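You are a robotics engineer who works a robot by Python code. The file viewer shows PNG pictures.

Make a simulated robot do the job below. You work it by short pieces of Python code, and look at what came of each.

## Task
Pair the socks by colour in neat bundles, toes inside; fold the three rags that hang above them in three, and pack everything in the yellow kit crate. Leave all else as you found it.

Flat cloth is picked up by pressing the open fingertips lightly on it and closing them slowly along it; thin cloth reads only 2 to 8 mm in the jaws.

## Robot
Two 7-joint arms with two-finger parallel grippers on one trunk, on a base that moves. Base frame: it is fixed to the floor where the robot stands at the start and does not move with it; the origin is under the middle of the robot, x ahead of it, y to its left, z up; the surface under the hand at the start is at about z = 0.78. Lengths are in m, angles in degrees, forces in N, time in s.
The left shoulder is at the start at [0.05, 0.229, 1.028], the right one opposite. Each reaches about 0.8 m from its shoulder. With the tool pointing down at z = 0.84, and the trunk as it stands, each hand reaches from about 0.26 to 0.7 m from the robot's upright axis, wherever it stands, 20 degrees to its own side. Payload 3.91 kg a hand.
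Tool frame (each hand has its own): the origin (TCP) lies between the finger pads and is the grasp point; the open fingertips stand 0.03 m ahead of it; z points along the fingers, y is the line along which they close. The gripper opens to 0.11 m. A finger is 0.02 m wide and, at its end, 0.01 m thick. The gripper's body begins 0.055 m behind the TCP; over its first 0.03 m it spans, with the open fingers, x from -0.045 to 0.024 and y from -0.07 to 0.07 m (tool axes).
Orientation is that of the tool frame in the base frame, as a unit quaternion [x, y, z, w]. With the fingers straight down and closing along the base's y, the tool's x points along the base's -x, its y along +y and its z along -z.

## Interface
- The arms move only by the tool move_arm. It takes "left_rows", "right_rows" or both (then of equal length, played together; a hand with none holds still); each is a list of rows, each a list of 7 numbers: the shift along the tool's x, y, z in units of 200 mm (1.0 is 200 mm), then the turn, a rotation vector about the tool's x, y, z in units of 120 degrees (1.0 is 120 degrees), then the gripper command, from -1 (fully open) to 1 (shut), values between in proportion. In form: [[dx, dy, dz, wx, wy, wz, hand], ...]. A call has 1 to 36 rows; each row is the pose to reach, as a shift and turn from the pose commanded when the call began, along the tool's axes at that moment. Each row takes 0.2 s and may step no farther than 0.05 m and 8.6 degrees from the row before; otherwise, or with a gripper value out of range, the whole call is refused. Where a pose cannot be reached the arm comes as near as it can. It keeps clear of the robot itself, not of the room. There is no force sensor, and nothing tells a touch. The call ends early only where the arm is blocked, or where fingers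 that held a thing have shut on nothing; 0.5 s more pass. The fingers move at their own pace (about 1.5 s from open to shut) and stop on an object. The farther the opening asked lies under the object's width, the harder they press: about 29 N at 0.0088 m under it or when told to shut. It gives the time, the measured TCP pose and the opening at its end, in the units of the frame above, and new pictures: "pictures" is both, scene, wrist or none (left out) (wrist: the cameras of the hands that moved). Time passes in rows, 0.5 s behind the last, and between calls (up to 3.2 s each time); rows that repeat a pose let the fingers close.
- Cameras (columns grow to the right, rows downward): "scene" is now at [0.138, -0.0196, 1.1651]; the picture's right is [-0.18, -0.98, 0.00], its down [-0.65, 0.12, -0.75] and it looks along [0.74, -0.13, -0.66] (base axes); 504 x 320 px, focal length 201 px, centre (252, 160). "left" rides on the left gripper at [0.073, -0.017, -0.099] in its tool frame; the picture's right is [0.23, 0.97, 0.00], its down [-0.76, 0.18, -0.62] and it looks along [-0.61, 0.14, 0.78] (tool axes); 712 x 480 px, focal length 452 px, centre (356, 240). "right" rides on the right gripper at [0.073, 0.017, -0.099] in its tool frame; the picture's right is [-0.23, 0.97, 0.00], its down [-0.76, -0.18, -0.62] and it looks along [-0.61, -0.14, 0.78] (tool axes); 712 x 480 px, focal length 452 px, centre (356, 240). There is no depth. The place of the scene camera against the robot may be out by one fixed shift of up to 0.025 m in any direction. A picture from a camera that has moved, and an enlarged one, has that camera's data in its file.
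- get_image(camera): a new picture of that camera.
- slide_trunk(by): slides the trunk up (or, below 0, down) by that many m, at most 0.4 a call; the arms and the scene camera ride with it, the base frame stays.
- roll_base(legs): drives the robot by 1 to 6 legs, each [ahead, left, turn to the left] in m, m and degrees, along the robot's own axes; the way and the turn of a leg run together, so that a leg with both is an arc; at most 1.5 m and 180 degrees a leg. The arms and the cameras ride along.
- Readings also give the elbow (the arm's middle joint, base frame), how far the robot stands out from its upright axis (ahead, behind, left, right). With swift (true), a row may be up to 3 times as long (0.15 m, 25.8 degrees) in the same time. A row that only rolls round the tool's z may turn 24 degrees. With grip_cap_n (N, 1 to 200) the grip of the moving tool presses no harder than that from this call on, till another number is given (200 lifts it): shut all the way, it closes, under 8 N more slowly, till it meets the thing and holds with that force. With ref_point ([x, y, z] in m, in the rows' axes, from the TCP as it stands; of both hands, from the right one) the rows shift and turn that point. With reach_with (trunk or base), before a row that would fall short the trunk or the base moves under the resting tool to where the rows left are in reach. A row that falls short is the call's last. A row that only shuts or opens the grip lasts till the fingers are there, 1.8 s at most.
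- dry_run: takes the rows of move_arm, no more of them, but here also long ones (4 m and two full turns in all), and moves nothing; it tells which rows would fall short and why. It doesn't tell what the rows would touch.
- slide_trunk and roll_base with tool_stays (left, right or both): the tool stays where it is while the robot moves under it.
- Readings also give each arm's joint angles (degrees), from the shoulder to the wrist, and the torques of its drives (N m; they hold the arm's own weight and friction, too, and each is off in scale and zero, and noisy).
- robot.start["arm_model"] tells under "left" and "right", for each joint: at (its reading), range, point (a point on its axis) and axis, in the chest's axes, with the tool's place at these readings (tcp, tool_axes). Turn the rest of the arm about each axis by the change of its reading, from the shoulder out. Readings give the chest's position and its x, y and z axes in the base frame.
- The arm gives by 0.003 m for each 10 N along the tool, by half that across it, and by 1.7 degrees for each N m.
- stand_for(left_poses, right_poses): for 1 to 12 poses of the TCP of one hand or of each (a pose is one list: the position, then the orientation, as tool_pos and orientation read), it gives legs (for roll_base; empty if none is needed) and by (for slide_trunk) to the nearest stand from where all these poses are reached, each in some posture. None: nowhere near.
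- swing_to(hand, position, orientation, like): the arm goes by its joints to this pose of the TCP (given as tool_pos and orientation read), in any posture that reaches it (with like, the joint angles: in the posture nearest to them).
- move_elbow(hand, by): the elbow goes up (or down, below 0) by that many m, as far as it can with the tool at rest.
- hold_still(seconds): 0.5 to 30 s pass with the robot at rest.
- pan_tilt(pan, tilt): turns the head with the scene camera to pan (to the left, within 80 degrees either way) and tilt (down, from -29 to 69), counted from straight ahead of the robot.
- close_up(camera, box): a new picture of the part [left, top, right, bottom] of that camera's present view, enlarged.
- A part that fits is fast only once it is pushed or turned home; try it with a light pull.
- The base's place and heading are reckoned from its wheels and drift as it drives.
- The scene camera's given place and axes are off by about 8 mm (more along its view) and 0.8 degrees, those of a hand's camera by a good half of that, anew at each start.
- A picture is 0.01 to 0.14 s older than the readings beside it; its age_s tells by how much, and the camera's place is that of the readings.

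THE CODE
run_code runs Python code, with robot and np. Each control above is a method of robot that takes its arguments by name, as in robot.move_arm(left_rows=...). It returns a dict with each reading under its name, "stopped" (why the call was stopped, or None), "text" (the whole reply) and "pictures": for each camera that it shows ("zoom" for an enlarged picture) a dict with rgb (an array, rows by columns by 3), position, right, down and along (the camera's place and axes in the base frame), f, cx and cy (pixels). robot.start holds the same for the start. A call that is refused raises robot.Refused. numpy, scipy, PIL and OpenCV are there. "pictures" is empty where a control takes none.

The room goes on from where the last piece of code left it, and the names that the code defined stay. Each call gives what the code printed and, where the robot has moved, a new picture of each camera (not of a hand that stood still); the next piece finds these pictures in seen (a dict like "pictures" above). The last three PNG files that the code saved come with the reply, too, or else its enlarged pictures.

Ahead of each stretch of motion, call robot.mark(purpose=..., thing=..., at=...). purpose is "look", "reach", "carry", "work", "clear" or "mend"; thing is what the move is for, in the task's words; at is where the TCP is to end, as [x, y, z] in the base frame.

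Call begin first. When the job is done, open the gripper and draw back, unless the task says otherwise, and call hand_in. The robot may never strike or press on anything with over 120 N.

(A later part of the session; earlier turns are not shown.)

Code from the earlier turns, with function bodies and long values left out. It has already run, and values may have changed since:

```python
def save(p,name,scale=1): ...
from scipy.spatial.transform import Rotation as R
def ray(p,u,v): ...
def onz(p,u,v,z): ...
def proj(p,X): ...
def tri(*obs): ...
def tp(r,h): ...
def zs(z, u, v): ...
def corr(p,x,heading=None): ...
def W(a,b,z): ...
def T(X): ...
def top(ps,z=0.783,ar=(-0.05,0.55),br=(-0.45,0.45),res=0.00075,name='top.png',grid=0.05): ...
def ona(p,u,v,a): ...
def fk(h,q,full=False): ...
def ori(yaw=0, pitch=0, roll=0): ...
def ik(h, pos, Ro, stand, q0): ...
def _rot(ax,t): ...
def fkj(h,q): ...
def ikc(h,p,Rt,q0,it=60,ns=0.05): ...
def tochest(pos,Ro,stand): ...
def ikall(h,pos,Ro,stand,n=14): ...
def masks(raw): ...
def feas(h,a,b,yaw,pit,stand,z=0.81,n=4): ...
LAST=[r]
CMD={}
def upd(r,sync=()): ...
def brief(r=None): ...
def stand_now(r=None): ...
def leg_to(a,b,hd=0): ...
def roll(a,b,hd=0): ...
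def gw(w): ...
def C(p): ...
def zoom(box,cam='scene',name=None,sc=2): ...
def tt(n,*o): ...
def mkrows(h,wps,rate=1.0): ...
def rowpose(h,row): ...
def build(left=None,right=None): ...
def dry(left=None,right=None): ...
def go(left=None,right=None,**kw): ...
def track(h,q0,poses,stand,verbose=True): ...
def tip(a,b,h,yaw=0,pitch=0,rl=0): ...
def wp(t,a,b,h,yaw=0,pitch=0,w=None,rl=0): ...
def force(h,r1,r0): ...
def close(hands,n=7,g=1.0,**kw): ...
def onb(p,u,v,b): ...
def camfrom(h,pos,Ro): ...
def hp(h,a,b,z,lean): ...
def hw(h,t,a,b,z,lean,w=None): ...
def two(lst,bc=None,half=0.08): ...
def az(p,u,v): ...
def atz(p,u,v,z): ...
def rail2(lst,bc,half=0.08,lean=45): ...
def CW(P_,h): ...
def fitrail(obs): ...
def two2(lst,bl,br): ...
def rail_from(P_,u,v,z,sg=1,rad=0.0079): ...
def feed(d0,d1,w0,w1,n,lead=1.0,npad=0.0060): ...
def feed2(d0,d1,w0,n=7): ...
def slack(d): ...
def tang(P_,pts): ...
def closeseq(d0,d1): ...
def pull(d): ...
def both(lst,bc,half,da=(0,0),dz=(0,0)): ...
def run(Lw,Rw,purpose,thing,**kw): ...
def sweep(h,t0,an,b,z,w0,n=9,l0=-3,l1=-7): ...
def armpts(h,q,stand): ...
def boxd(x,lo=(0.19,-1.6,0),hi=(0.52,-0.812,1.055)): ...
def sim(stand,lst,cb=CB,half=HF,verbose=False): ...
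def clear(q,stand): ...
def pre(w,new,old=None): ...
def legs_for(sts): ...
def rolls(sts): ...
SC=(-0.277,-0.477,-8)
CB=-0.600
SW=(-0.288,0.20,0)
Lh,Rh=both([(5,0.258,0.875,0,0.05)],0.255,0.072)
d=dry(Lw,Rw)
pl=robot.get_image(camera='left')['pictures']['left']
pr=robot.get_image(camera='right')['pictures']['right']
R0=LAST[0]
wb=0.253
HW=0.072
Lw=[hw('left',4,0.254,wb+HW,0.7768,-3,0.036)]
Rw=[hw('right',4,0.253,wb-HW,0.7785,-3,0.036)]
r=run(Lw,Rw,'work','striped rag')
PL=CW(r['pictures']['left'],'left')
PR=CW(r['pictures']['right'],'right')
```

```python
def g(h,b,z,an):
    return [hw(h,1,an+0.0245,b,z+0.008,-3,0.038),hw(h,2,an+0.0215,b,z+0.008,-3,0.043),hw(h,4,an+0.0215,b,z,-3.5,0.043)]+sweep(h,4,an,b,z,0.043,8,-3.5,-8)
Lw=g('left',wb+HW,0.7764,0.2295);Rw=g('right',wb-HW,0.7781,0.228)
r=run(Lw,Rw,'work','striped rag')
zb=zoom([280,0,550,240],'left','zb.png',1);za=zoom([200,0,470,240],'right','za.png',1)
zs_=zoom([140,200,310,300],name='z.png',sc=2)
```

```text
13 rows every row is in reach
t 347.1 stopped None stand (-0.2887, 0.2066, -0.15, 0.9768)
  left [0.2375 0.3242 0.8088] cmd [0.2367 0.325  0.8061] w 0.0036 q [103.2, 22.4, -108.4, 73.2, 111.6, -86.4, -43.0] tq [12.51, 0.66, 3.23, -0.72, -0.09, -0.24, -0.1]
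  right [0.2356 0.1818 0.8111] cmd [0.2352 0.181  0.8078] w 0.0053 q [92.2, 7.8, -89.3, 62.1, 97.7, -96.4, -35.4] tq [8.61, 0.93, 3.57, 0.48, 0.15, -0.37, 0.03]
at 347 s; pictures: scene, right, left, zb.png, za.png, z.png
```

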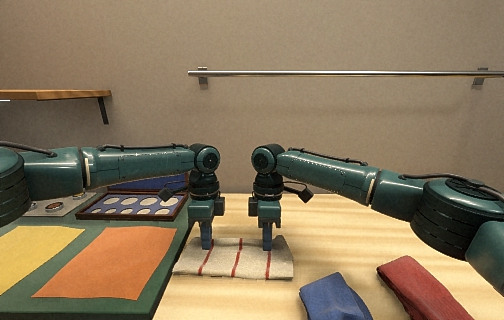

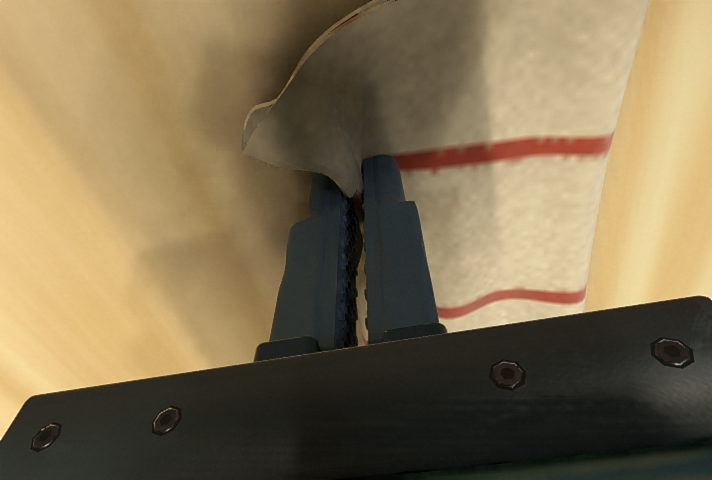

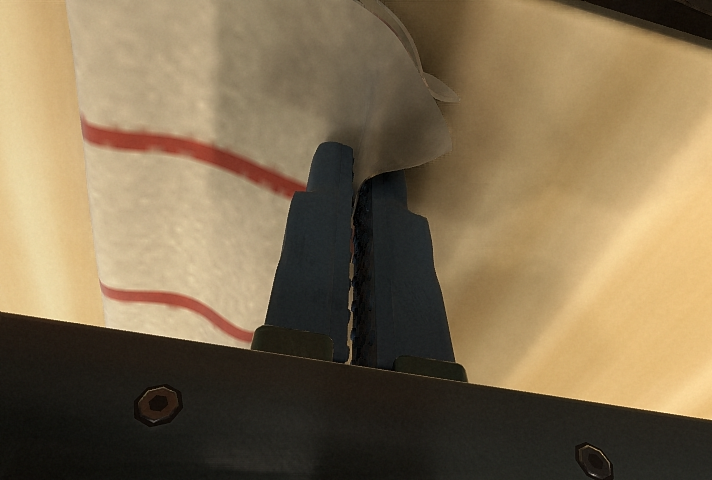

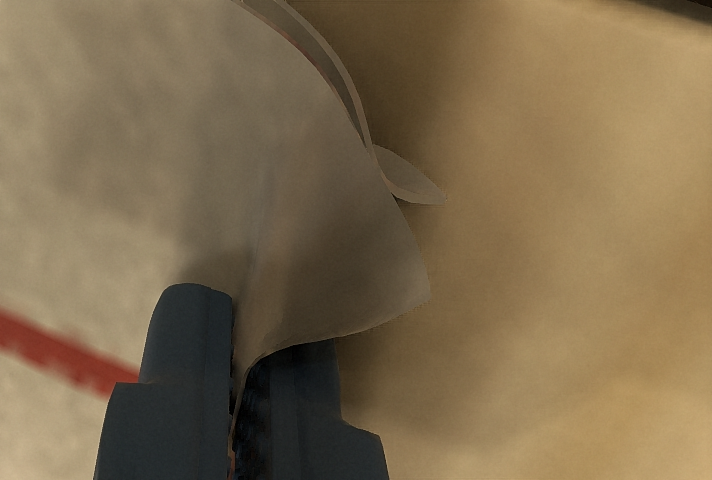

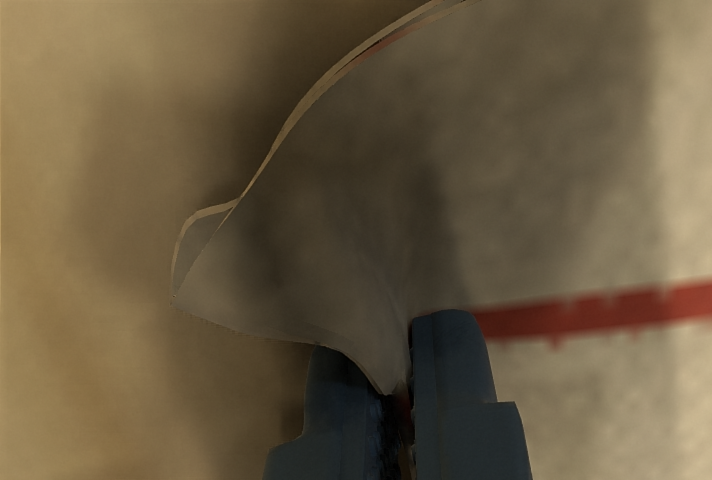

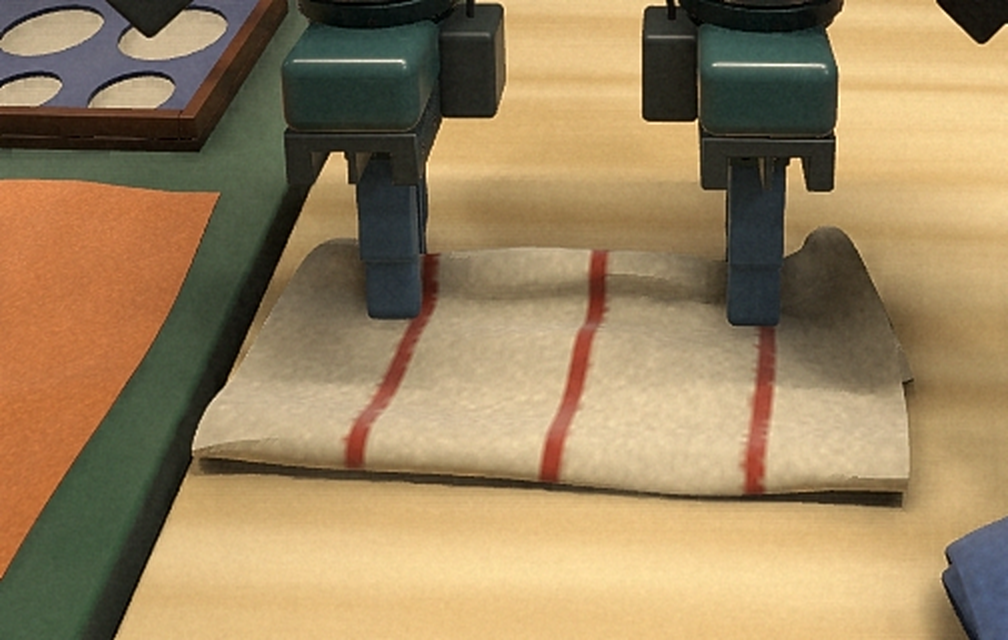

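```python
Lw,Rw=both([(2,0.229,0.795,-7,None),(5,0.222,0.825,-4,None)],wb,HW)
r=run(Lw,Rw,'carry','striped rag')
```

```text
5 rows every row is in reach
t 348.6 stopped None stand (-0.2887, 0.2066, -0.15, 0.9763)
  left [0.2241 0.3254 0.8547] cmd [0.2241 0.325  0.8549] w 0.0035 q [108.4, 26.0, -105.9, 80.5, 110.8, -87.6, -38.5] tq [14.04, -0.09, 5.5, -1.46, 0.03, 0.02, -0.11]
  right [0.2245 0.1814 0.8554] cmd [0.2241 0.181  0.8549] w 0.0048 q [97.1, 10.4, -88.2, 69.1, 99.0, -97.4, -30.8] tq [10.22, 1.35, 5.55, -0.24, 0.03, -0.09, -0.02]
at 349 s; pictures: scene, right, left
```

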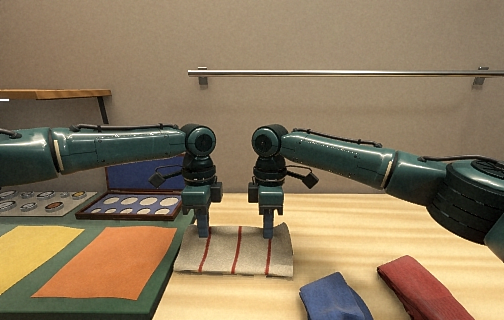

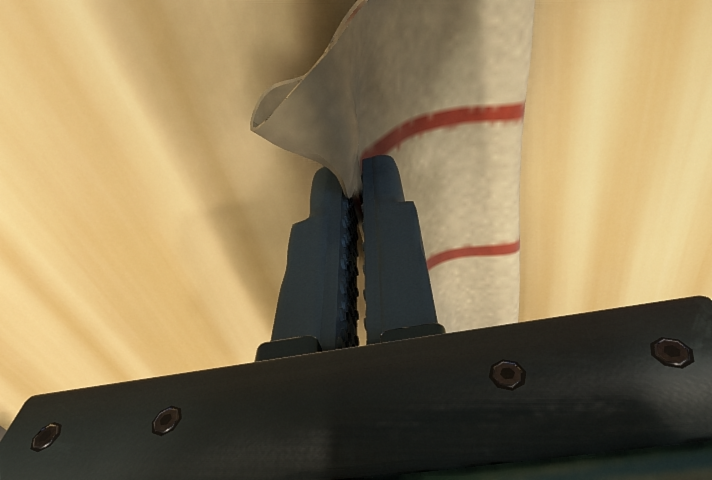

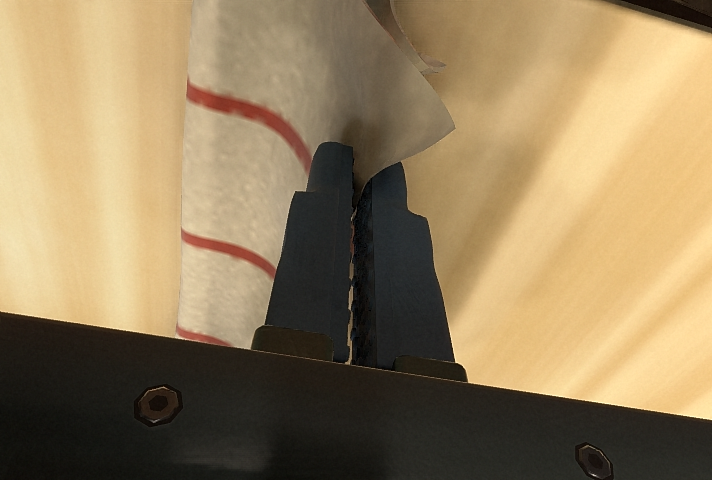

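```python
Lh,Rh=both([(8,0.287,0.895,0,None)],CB,HW)
Lw,Rw=both([(3,0.228,0.865,-1,None,wb-0.012)],wb,HW)
Lw.append(pre(Lh[0],SC));Rw.append(pre(Rh[0],SC))
d=dry(Lw,Rw);assert 'every row' in d['text']
robot.mark(purpose='carry',thing='striped rag',at=[float(x) for x in W(0.287,CB,0.925)])
r=go(Lw,Rw,pictures='both');brief()
zs_=zoom([180,160,380,280],name='z.png',sc=2)
```

```text
8 rows every row is in reach
t 350.7 stopped None stand (-0.2887, 0.2066, -0.15, 0.9769)
  left [0.2771 0.2333 0.9251] cmd [0.277  0.2331 0.925 ] w 0.0035 q [111.2, 3.8, -104.0, 50.5, 114.0, -94.1, -37.0] tq [16.5, 1.72, 3.91, -1.84, -0.18, 0.09, -0.09]
  right [0.2964 0.0911 0.9252] cmd [0.2966 0.0905 0.925 ] w 0.0048 q [102.5, 13.3, -85.5, 51.8, 95.3, -103.2, -58.3] tq [10.98, 1.2, 4.3, 0.35, -0.09, -0.13, 0.07]
at 351 s; pictures: scene, right, left, z.png
```

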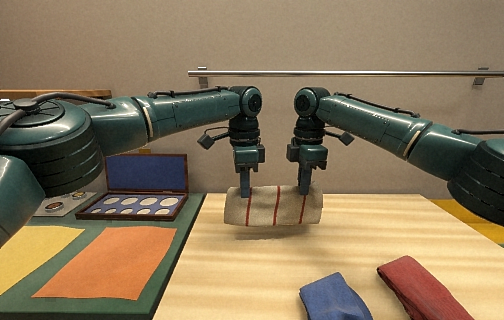

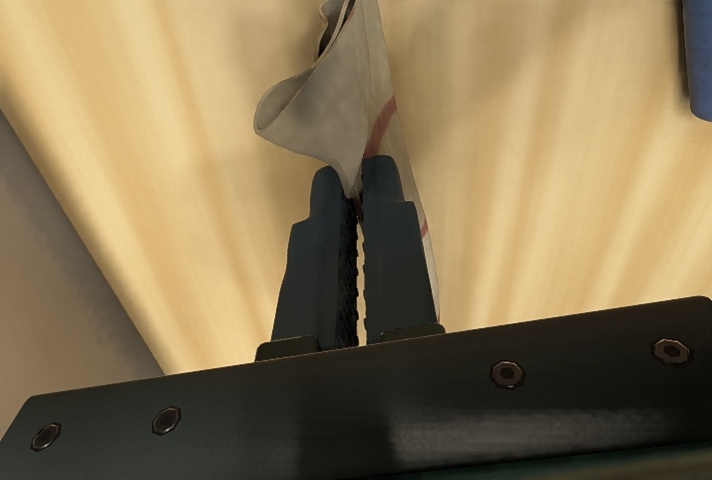

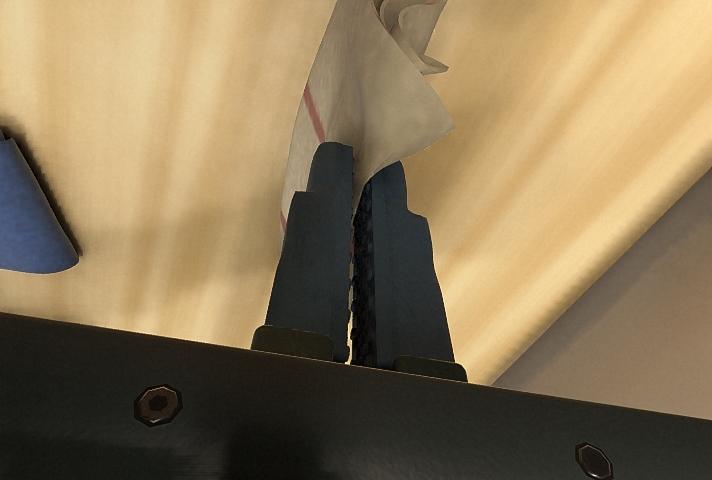

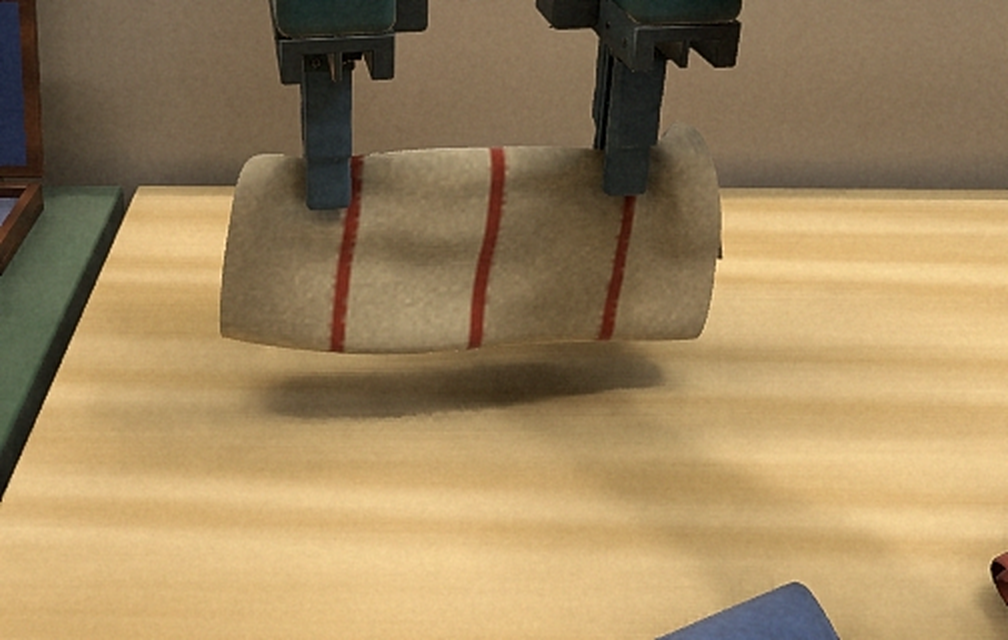

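```python
robot.mark(purpose='carry',thing='striped rag',at=[float(x) for x in W(0.287,CB,0.925)])
r=rolls([(-0.289,-0.39,-3),SC]);print(r['stopped']);brief()
print(clear(r['right_joint angles'],stand_now()))
pl=robot.get_image(camera='left')['pictures']['left'];pr=robot.get_image(camera='right')['pictures']['right']
PL=CW(pl,'left');PR=CW(pr,'right')
a1=top([PR],z=0.757,ar=(0.18,0.52),br=(-0.80,-0.40),res=0.0006,name='t1.png',grid=0.05)
a2=top([PL],z=0.757,ar=(0.18,0.52),br=(-0.80,-0.40),res=0.0006,name='t2.png',grid=0.05)
```

```text
None
t 357.6 stopped None stand (-0.2783, -0.4668, -7.75, 0.977)
  left [ 0.2878 -0.513   0.9252] cmd [ 0.2878 -0.513   0.9252] w 0.0035 q [111.2, 3.8, -104.0, 50.5, 114.0, -94.1, -37.0] tq [15.77, 1.9, 3.66, -1.85, -0.18, 0.11, -0.09]
  right [ 0.2895 -0.6565  0.9247] cmd [ 0.2895 -0.6565  0.9247] w 0.0048 q [102.4, 13.3, -85.5, 51.8, 95.2, -103.2, -58.7] tq [11.29, 0.71, 4.23, -0.33, -0.08, -0.07, -0.02]
0.084
at 358 s; pictures: scene, right, left, t1.png, t2.png
```

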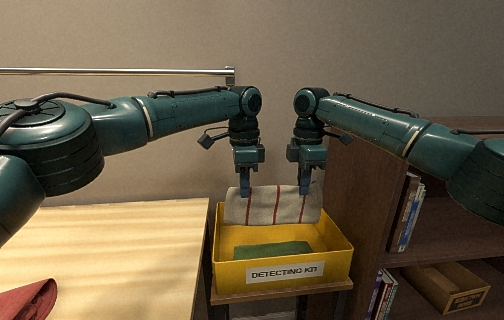

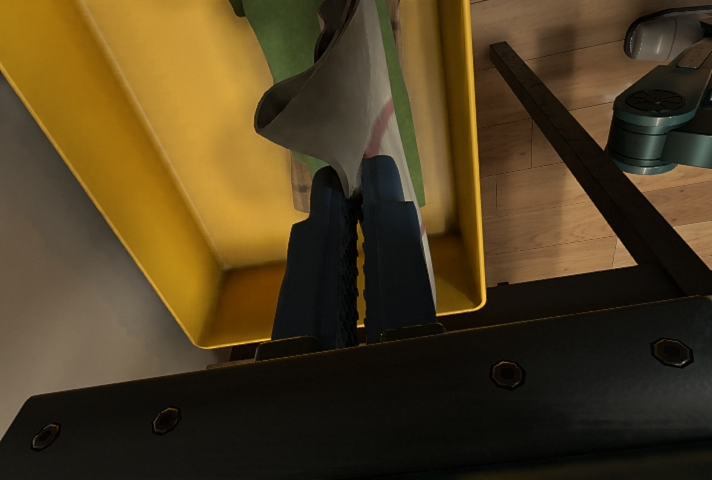

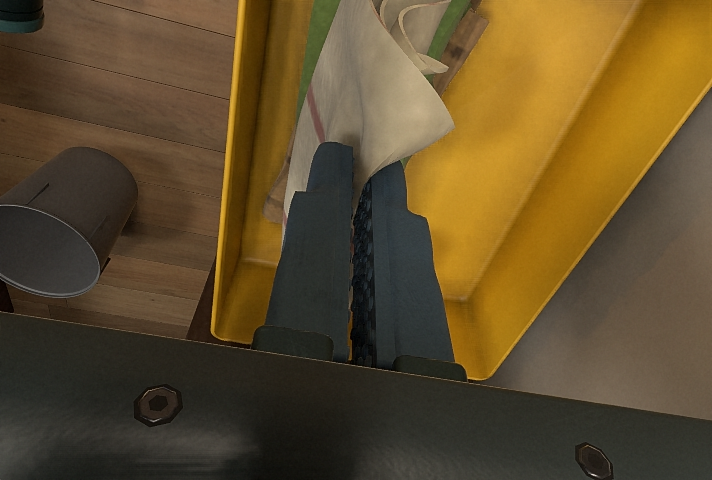

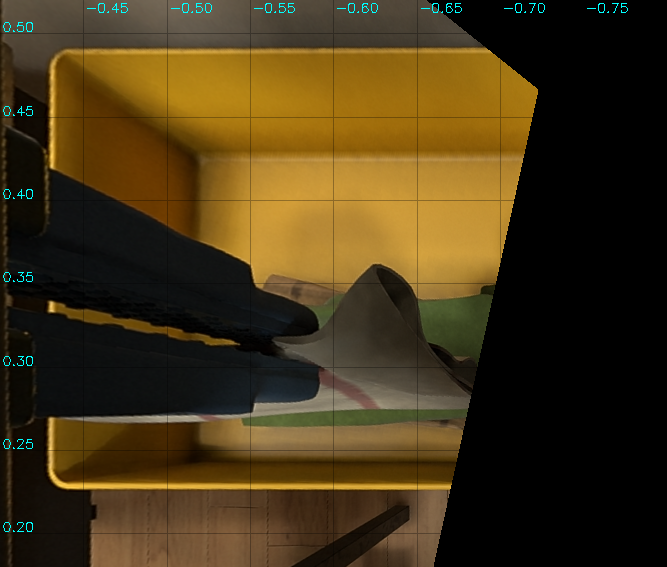

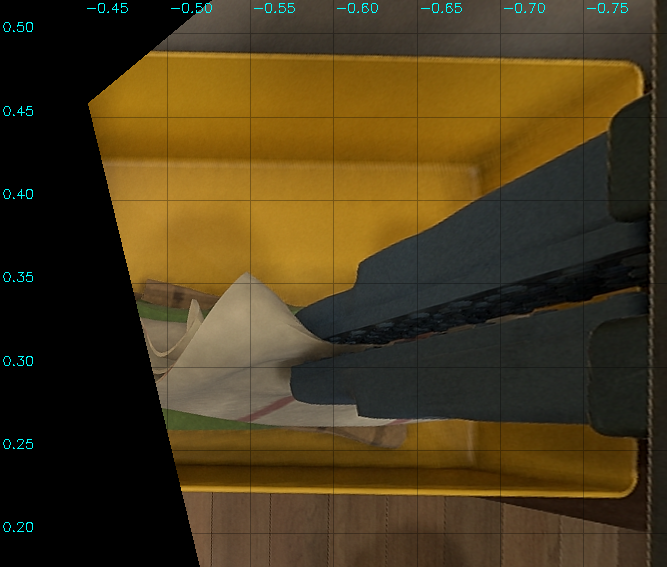

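```python
R0=LAST[0];CB=-0.602
Lw,Rw=both([(4,0.273,0.81,0,None),(7,0.271,0.757,0,None),(9,0.288,0.729,0,None),(11,0.309,0.706,0,None),(13,0.324,0.690,1,None),(15,0.330,0.679,2,None)],CB,HW)
r=run(Lw,Rw,'carry','striped rag')
print(clear(r['right_joint angles'],stand_now()),force('left',r,R0),force('right',r,R0))
PL=CW(r['pictures']['left'],'left');PR=CW(r['pictures']['right'],'right')
```

```text
15 rows every row is in reach
t 361.1 stopped None stand (-0.2782, -0.4672, -7.75, 0.9827)
  left [ 0.3286 -0.5307  0.7087] cmd [ 0.329 -0.53   0.709] w 0.0035 q [87.0, -5.2, -109.1, 33.3, 102.8, -75.7, -44.7] tq [17.32, 0.84, 2.48, -1.14, -0.37, 0.19, -0.05]
  right [ 0.3286 -0.6742  0.7092] cmd [ 0.329 -0.674  0.709] w 0.0048 q [81.4, 9.3, -89.1, 40.2, 84.0, -81.5, -66.2] tq [11.31, 1.16, 3.57, 1.05, -0.18, -0.01, 0.04]
0.077 [-0.4224  0.2271 -1.6619] [-0.2928  0.09    0.3513]
at 361 s; pictures: scene, right, left
```

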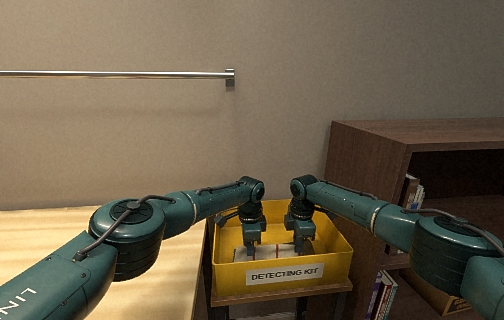

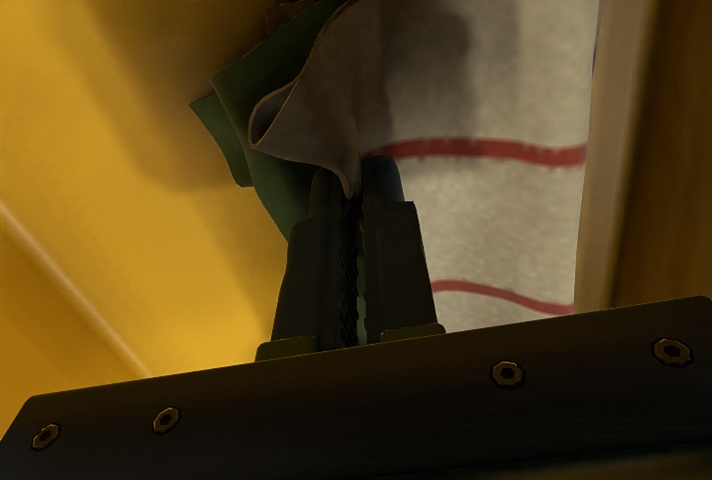

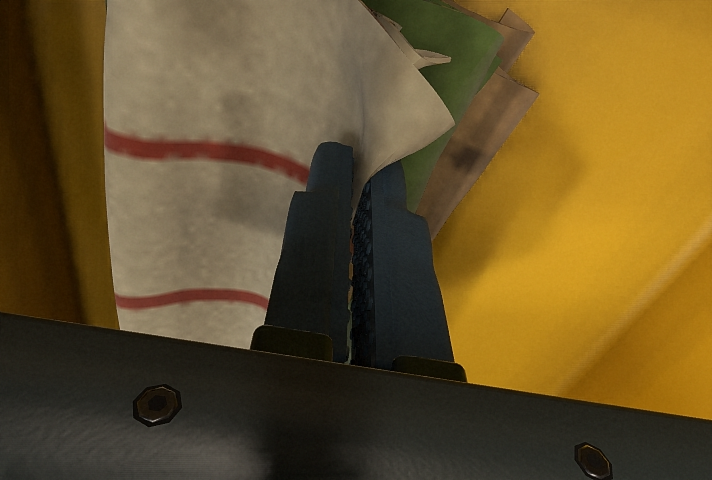

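```python
Lw,Rw=both([(1,0.333,0.679,2,0.012),(4,0.352,0.682,6,0.048),(6,0.358,0.703,8,0.055),(11,0.305,0.795,4,0.06)],CB,HW)
r=run(Lw,Rw,'clear','striped rag')
PL=CW(r['pictures']['left'],'left');PR=CW(r['pictures']['right'],'right')
a1=top([PR],z=0.68,ar=(0.22,0.42),br=(-0.75,-0.45),res=0.0004,name='t1.png',grid=0.02)
a2=top([PL],z=0.68,ar=(0.22,0.42),br=(-0.75,-0.45),res=0.0004,name='t2.png',grid=0.02)
zs_=zoom([220,225,330,275],name='z.png',sc=2)
```

```text
11 rows every row is in reach
t 363.8 stopped None stand (-0.2782, -0.4672, -7.75, 0.9825)
  left [ 0.3031 -0.5304  0.826 ] cmd [ 0.3029 -0.53    0.8249] w 0.0582 q [101.2, 2.9, -105.8, 53.5, 104.7, -82.4, -33.8] tq [15.95, 0.75, 4.54, -1.46, 0.01, 0.16, -0.12]
  right [ 0.3025 -0.6746  0.8253] cmd [ 0.3029 -0.674   0.8249] w 0.0593 q [91.6, 18.7, -86.2, 59.9, 87.0, -91.1, -56.4] tq [11.66, 0.21, 5.26, 0.38, 0.01, 0.0, -0.04]
at 364 s; pictures: scene, right, left, t1.png, t2.png, z.png
```

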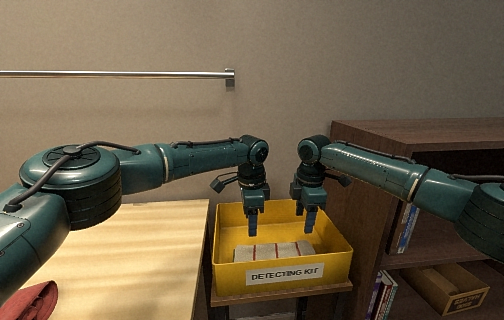

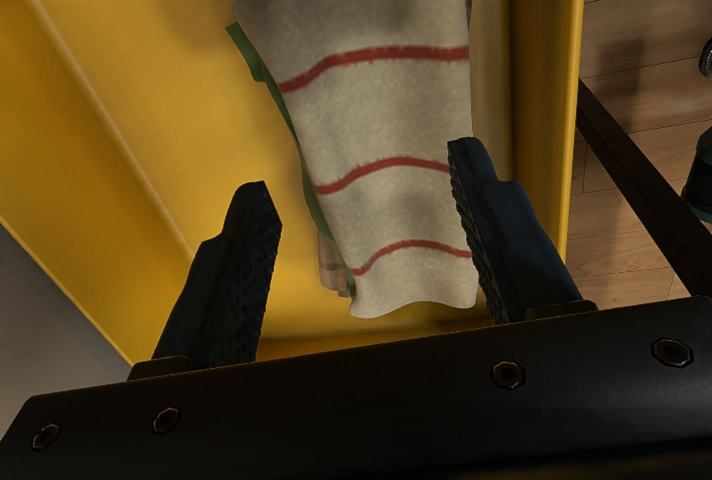

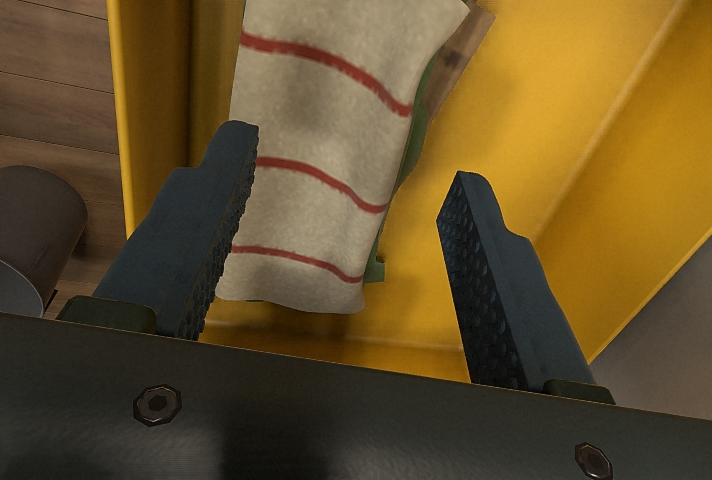

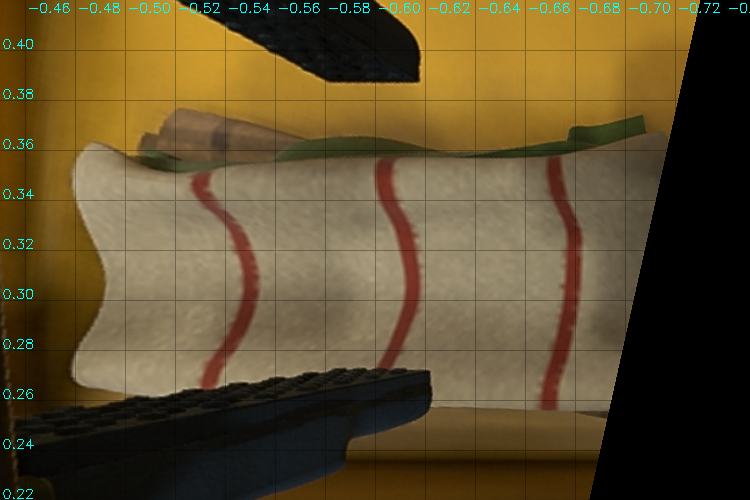

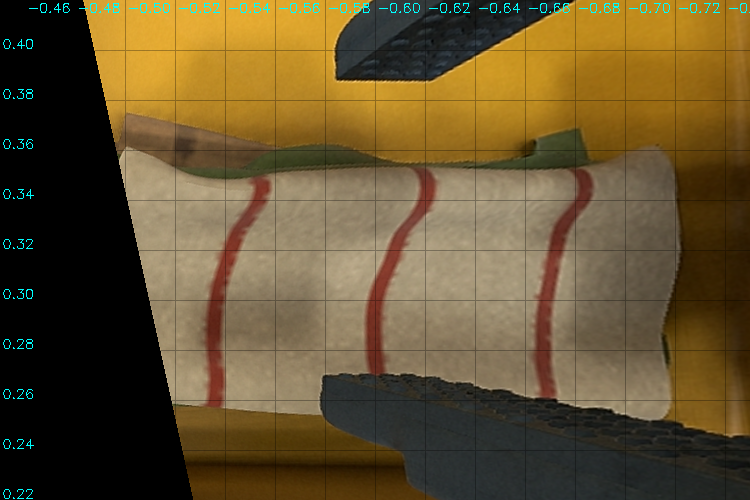

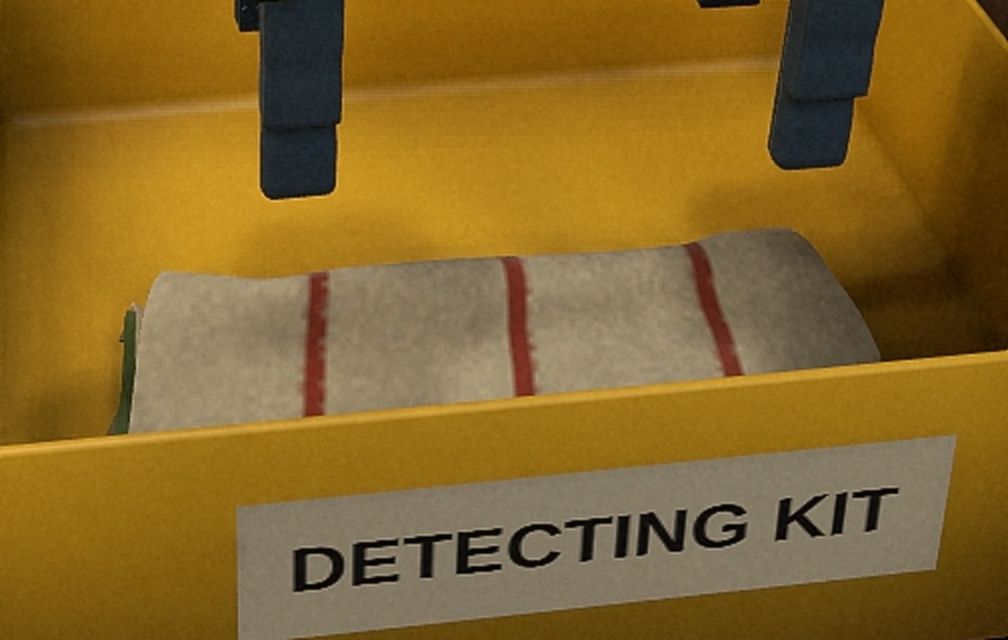

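```python
R0=LAST[0]
Lw,Rw=both([(5,0.313,0.69,0,0.024),(7,0.313,0.6665,0,0.024),(8,0.315,0.6665,0,0.030),(14,0.336,0.6665,0,0.072),(16,0.336,0.69,1,0.074),(21,0.305,0.81,4,0.07)],CB,HW)
r=run(Lw,Rw,'work','striped rag')
PL=CW(r['pictures']['left'],'left');PR=CW(r['pictures']['right'],'right')
a1=top([PR],z=0.675,ar=(0.22,0.42),br=(-0.75,-0.45),res=0.0004,name='t1.png',grid=0.02)
a2=top([PL],z=0.675,ar=(0.22,0.42),br=(-0.75,-0.45),res=0.0004,name='t2.png',grid=0.02)
zs_=zoom([220,225,330,275],name='z.png',sc=2)
```

```text
21 rows every row is in reach
t 368.5 stopped None stand (-0.2782, -0.4672, -7.75, 0.9827)
  left [ 0.3027 -0.5308  0.8408] cmd [ 0.3029 -0.53    0.8399] w 0.0716 q [102.7, 2.7, -105.9, 52.8, 106.2, -83.5, -34.5] tq [16.53, 1.77, 4.14, -1.36, -0.2, 0.36, -0.05]
  right [ 0.303  -0.6748  0.8399] cmd [ 0.3029 -0.674   0.8399] w 0.0692 q [92.9, 18.4, -85.8, 59.1, 87.6, -92.6, -56.8] tq [11.26, 0.75, 5.12, 1.03, 0.0, -0.04, 0.08]
at 369 s; pictures: scene, right, left, t1.png, t2.png, z.png
```

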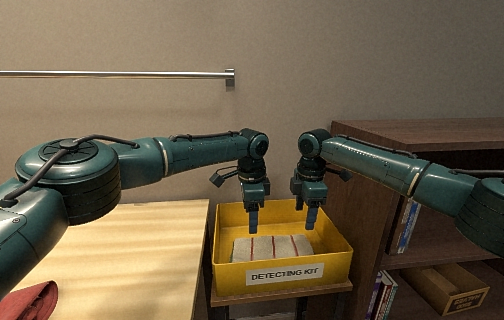

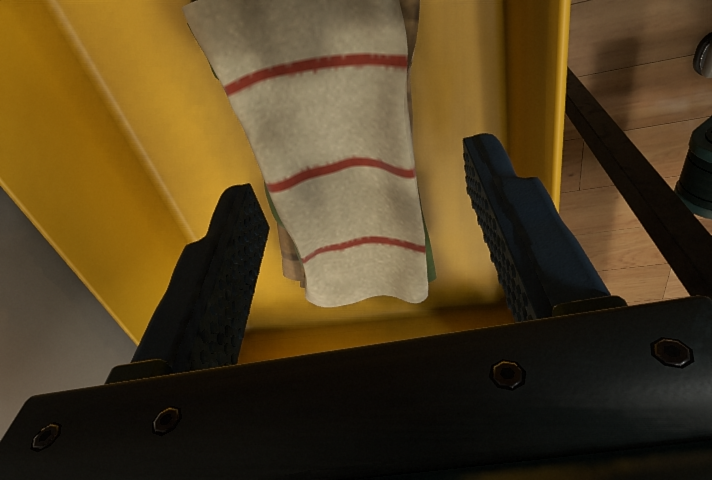

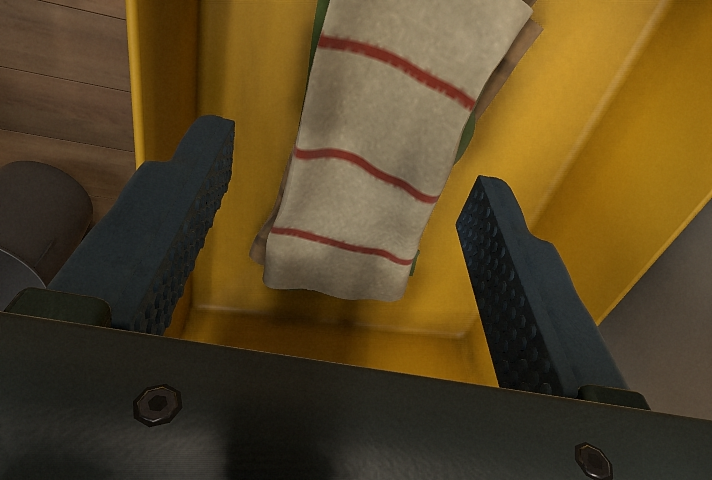

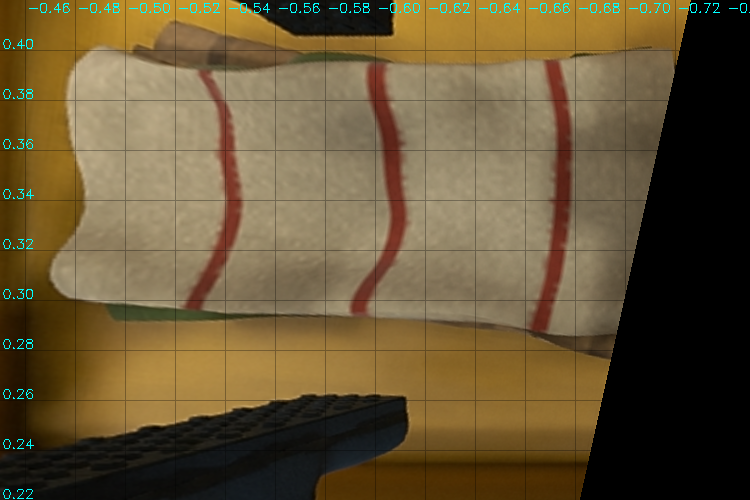

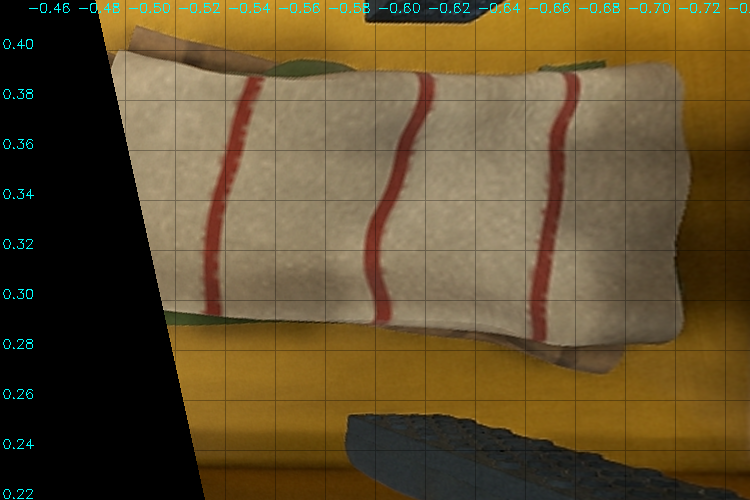

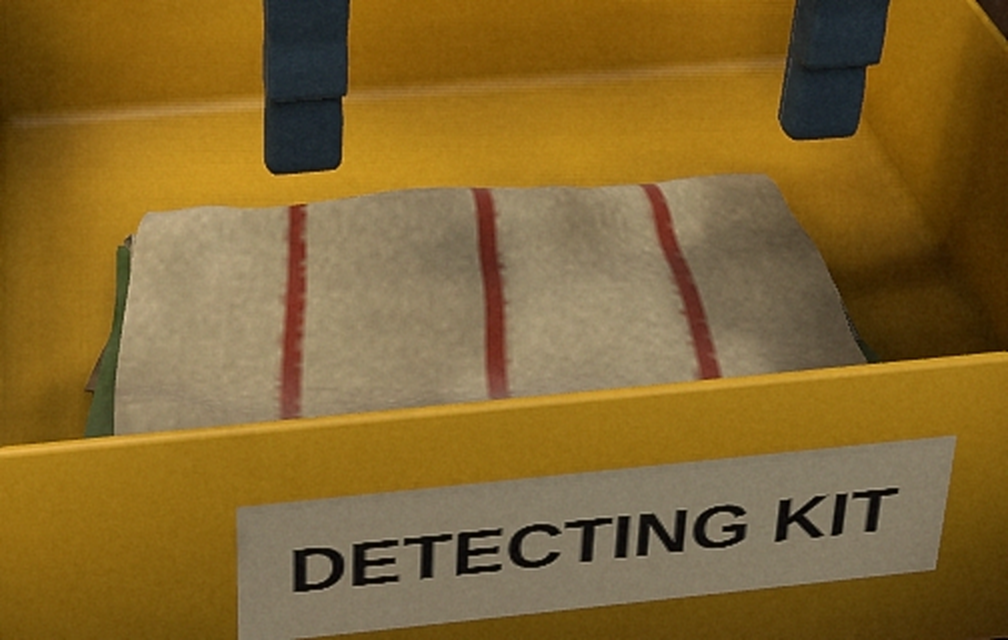

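```python
R0=LAST[0]
lst=[(5,0.343,0.70,7,0.015),(7,0.345,0.6655,8,0.015),(8,0.348,0.6655,8.5,0.015),(16,0.419,0.6655,21,0.015),(18,0.416,0.70,21,0.02),(23,0.33,0.82,10,0.06)]
Lw,_=both(lst,CB,HW)
_,Rw=both([(t,a+(0.005 if t in(16,18) else 0),z+0.0005,l,w) for t,a,z,l,w in lst],CB,HW)
print(sim(stand_now(),[(a,z,l) for t,a,z,l,w in lst],CB,HW))
r=run(Lw,Rw,'work','rags')
PL=CW(r['pictures']['left'],'left');PR=CW(r['pictures']['right'],'right')
a1=top([PR],z=0.675,ar=(0.22,0.50),br=(-0.78,-0.42),res=0.0005,name='t1.png',grid=0.05)
a2=top([PL],z=0.675,ar=(0.22,0.50),br=(-0.78,-0.42),res=0.0005,name='t2.png',grid=0.05)
zs_=zoom([220,210,330,270],name='z.png',sc=2)
```

```text
{'left': [np.float64(0.0), np.float64(0.0), np.float64(0.0), np.float64(48.4), np.float64(2.2), np.float64(0.0), ('elb', 51)], 'right': [np.float64(0.0), np.float64(0.0), np.float64(0.0), np.float64(0.3), np.float64(0.0), np.float64(0.0), ('elb', 57)], 'clear': [0.071, 0.075, 0.075, 0.111, 0.091, 0.063]}
23 rows left hand would fall short: row 14, 15, 16 (row 14: joint 4 at its end (1 is at the shoulder); short by 0.004 m and 0.0 degrees; another posture of the arm reaches the last pose; with reach_with the robot looks for a place from which the rows are in reach)
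Traceback (most recent call last):
  File "code161", line 6, in <module>
    r=run(Lw,Rw,'work','rags')
  File "code123", line 7, in run
    d=dry(Lw,Rw);assert 'every row' in d['text'],d['text']
                        ^^^^^^^^^^^^^^^^^^^^^^^^
AssertionError: left hand would fall short: row 14, 15, 16 (row 14: joint 4 at its end (1 is at the shoulder); short by 0.004 m and 0.0 degrees; another posture of the arm reaches the last pose; with reach_with the robot looks for a place from which the rows are in reach)
at 369 s; pictures: scene
```

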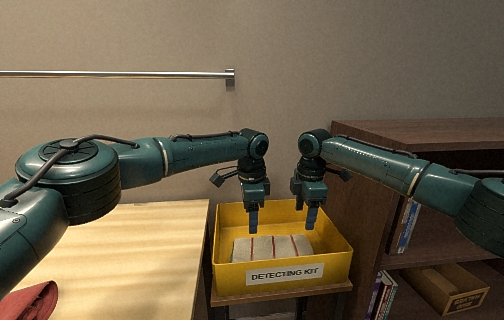

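```python
lst=[(5,0.334,0.70,7,0.015),(7,0.335,0.6655,8,0.015),(8,0.338,0.6655,8.7,0.015),(16,0.408,0.6665,24,0.015),(18,0.405,0.70,24,0.02),(23,0.33,0.82,10,0.06)]
Lw,_=both(lst,CB,HW)
_,Rw=both([(t,a+(0.005 if t in(16,18) else 0),z+0.0005,l,w) for t,a,z,l,w in lst],CB,HW)
r=run(Lw,Rw,'work','rags')
PL=CW(r['pictures']['left'],'left');PR=CW(r['pictures']['right'],'right')
a1=top([PR],z=0.675,ar=(0.22,0.50),br=(-0.78,-0.42),res=0.0005,name='t1.png',grid=0.05)
a2=top([PL],z=0.675,ar=(0.22,0.50),br=(-0.78,-0.42),res=0.0005,name='t2.png',grid=0.05)
zs_=zoom([220,210,330,270],name='z.png',sc=2)
```

```text
23 rows every row is in reach
t 373.7 stopped None stand (-0.2782, -0.4672, -7.75, 0.9826)
  left [ 0.3241 -0.5307  0.8506] cmd [ 0.3248 -0.53    0.8495] w 0.0602 q [103.9, 2.1, -107.1, 51.9, 102.9, -80.2, -34.5] tq [16.1, 0.6, 3.95, -2.03, -0.23, 0.31, -0.13]
  right [ 0.3247 -0.6747  0.8508] cmd [ 0.3248 -0.674   0.85  ] w 0.0601 q [93.8, 17.9, -85.8, 58.1, 84.6, -88.1, -57.3] tq [11.33, -0.38, 5.08, 0.34, 0.06, 0.05, -0.05]
at 374 s; pictures: scene, right, left, t1.png, t2.png, z.png
```

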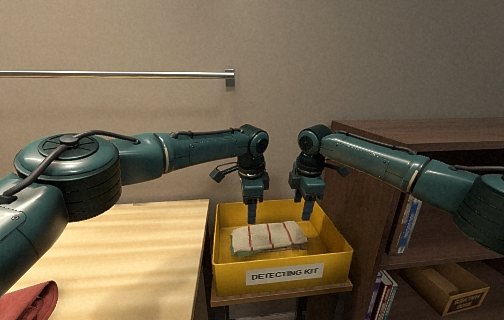

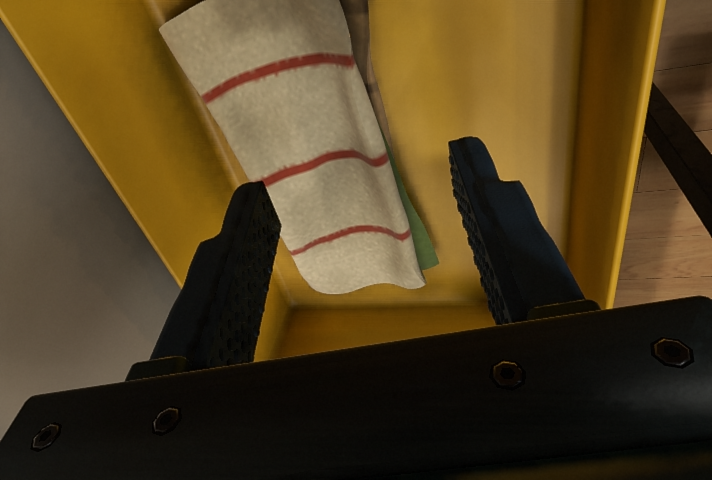

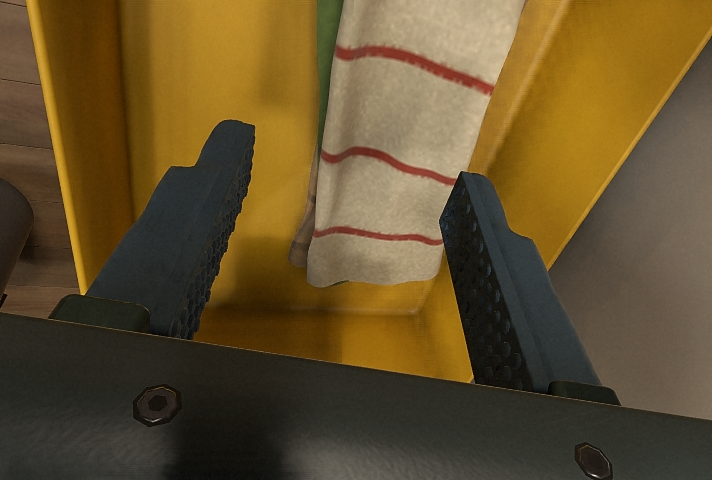

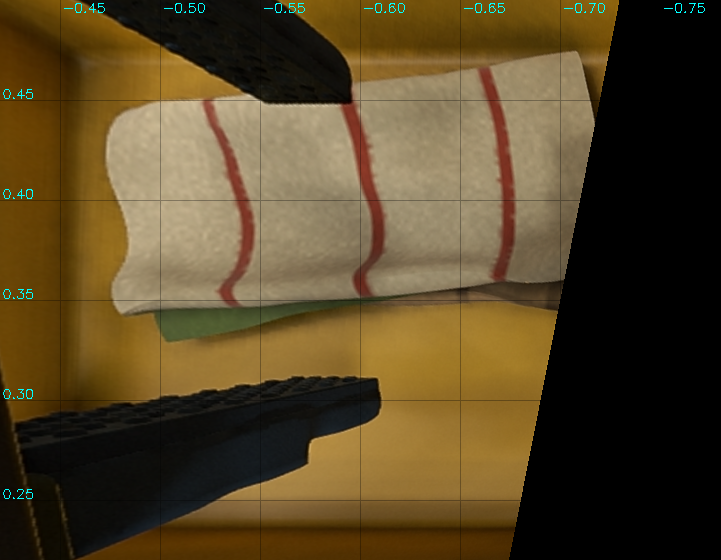

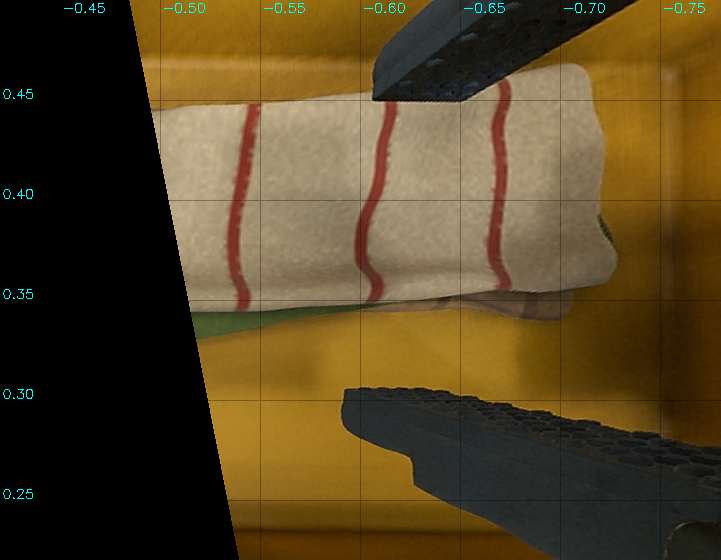

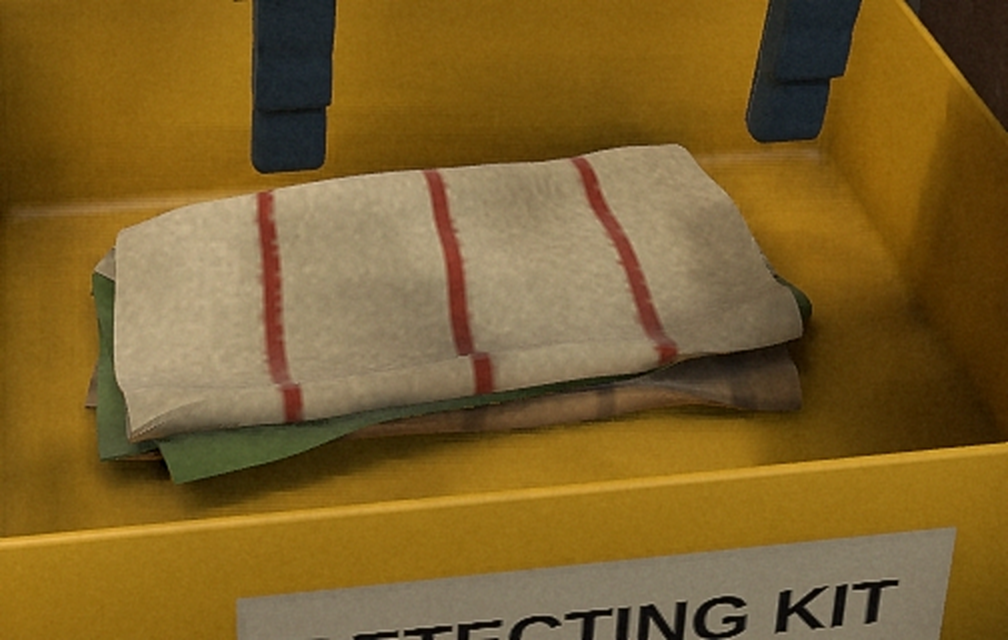

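```python
SS=(-0.288,0.0,0)
Lh=wp(13,0.075,0.125,0.125,0,0,0.11);Rh=wp(13,0.115,-0.115,0.125,0,0,0.11)
Lw=[pre(Lh,SS)];Rw=[pre(Rh,SS)]
print(T(Lw[0][1]),T(Rw[0][1]))
from scipy.spatial.transform import Slerp
def pathclear(Rw,stand=None):
    stand=stand or stand_now();p0,R0_=CMD['right'];poses=[]
    for t,p,Ro,g_ in Rw:
        sl=Slerp([0,1],R.concatenate([R0_,Ro]))
        poses+=[(p0+(p-p0)*s_,sl(s_)) for s_ in np.linspace(0.125,1,8)];p0,R0_=p,Ro
    o=track('right',LAST[0]['right_joint angles'],poses,stand,False)
    return [clear(q,stand) for q,e in o],max(e for q,e in o),np.round(o[-1][0])
print(pathclear(Rw))
d=dry(Lw,Rw);print(d['text'])
```

```text
[ 0.0983 -0.3923  0.935 ] [ 0.1056 -0.6355  0.935 ]
([0.068, 0.076, 0.086, 0.097, 0.112, 0.128, 0.146, 0.165], np.float64(0.008461550828411334), array([115.,  35., -93., 106., 112., -95.,  72.]))
16 rows every row is in reach
every row is in reach
at 374 s; pictures: scene
```

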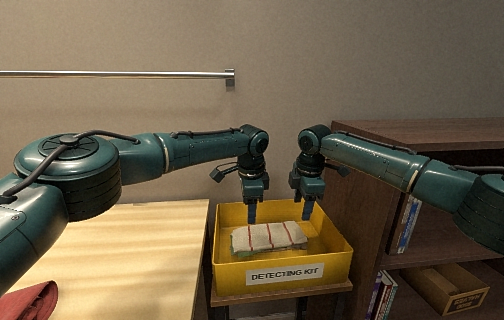

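```python
robot.mark(purpose='reach',thing='sock bundles',at=[float(x) for x in Lh[1]])
r=go(Lw,Rw,pictures='none')
r=rolls([(-0.288,-0.40,-3),SS]);print(r['stopped'])
r=robot.pan_tilt(pan=0,tilt=38);upd(r);brief()
pl=robot.get_image(camera='left')['pictures']['left'];pr=robot.get_image(camera='right')['pictures']['right']
PL=CW(pl,'left');PR=CW(pr,'right')
save(pl,'l.png',1);save(pr,'r.png',1)
zs_=zoom([150,160,350,290],name='z.png',sc=2)
```

```text
None
t 383.3 stopped None stand (-0.2905, -0.0086, 0.75, 0.9827)
  left [0.0684 0.1258 0.935 ] cmd [0.0681 0.1265 0.9353] w 0.11 q [132.2, 37.7, -110.4, 116.0, 122.5, -83.0, 70.1] tq [9.74, -1.04, 4.66, -2.46, -0.05, 0.25, -0.11]
  right [ 0.1112 -0.1149  0.9351] cmd [ 0.1107 -0.1137  0.9353] w 0.11 q [106.9, 35.2, -83.7, 106.9, 108.0, -100.9, 74.4] tq [8.16, -0.33, 5.48, -1.05, 0.13, -0.01, 0.0]
at 383 s; pictures: scene, right, left, l.png, r.png, z.png
```

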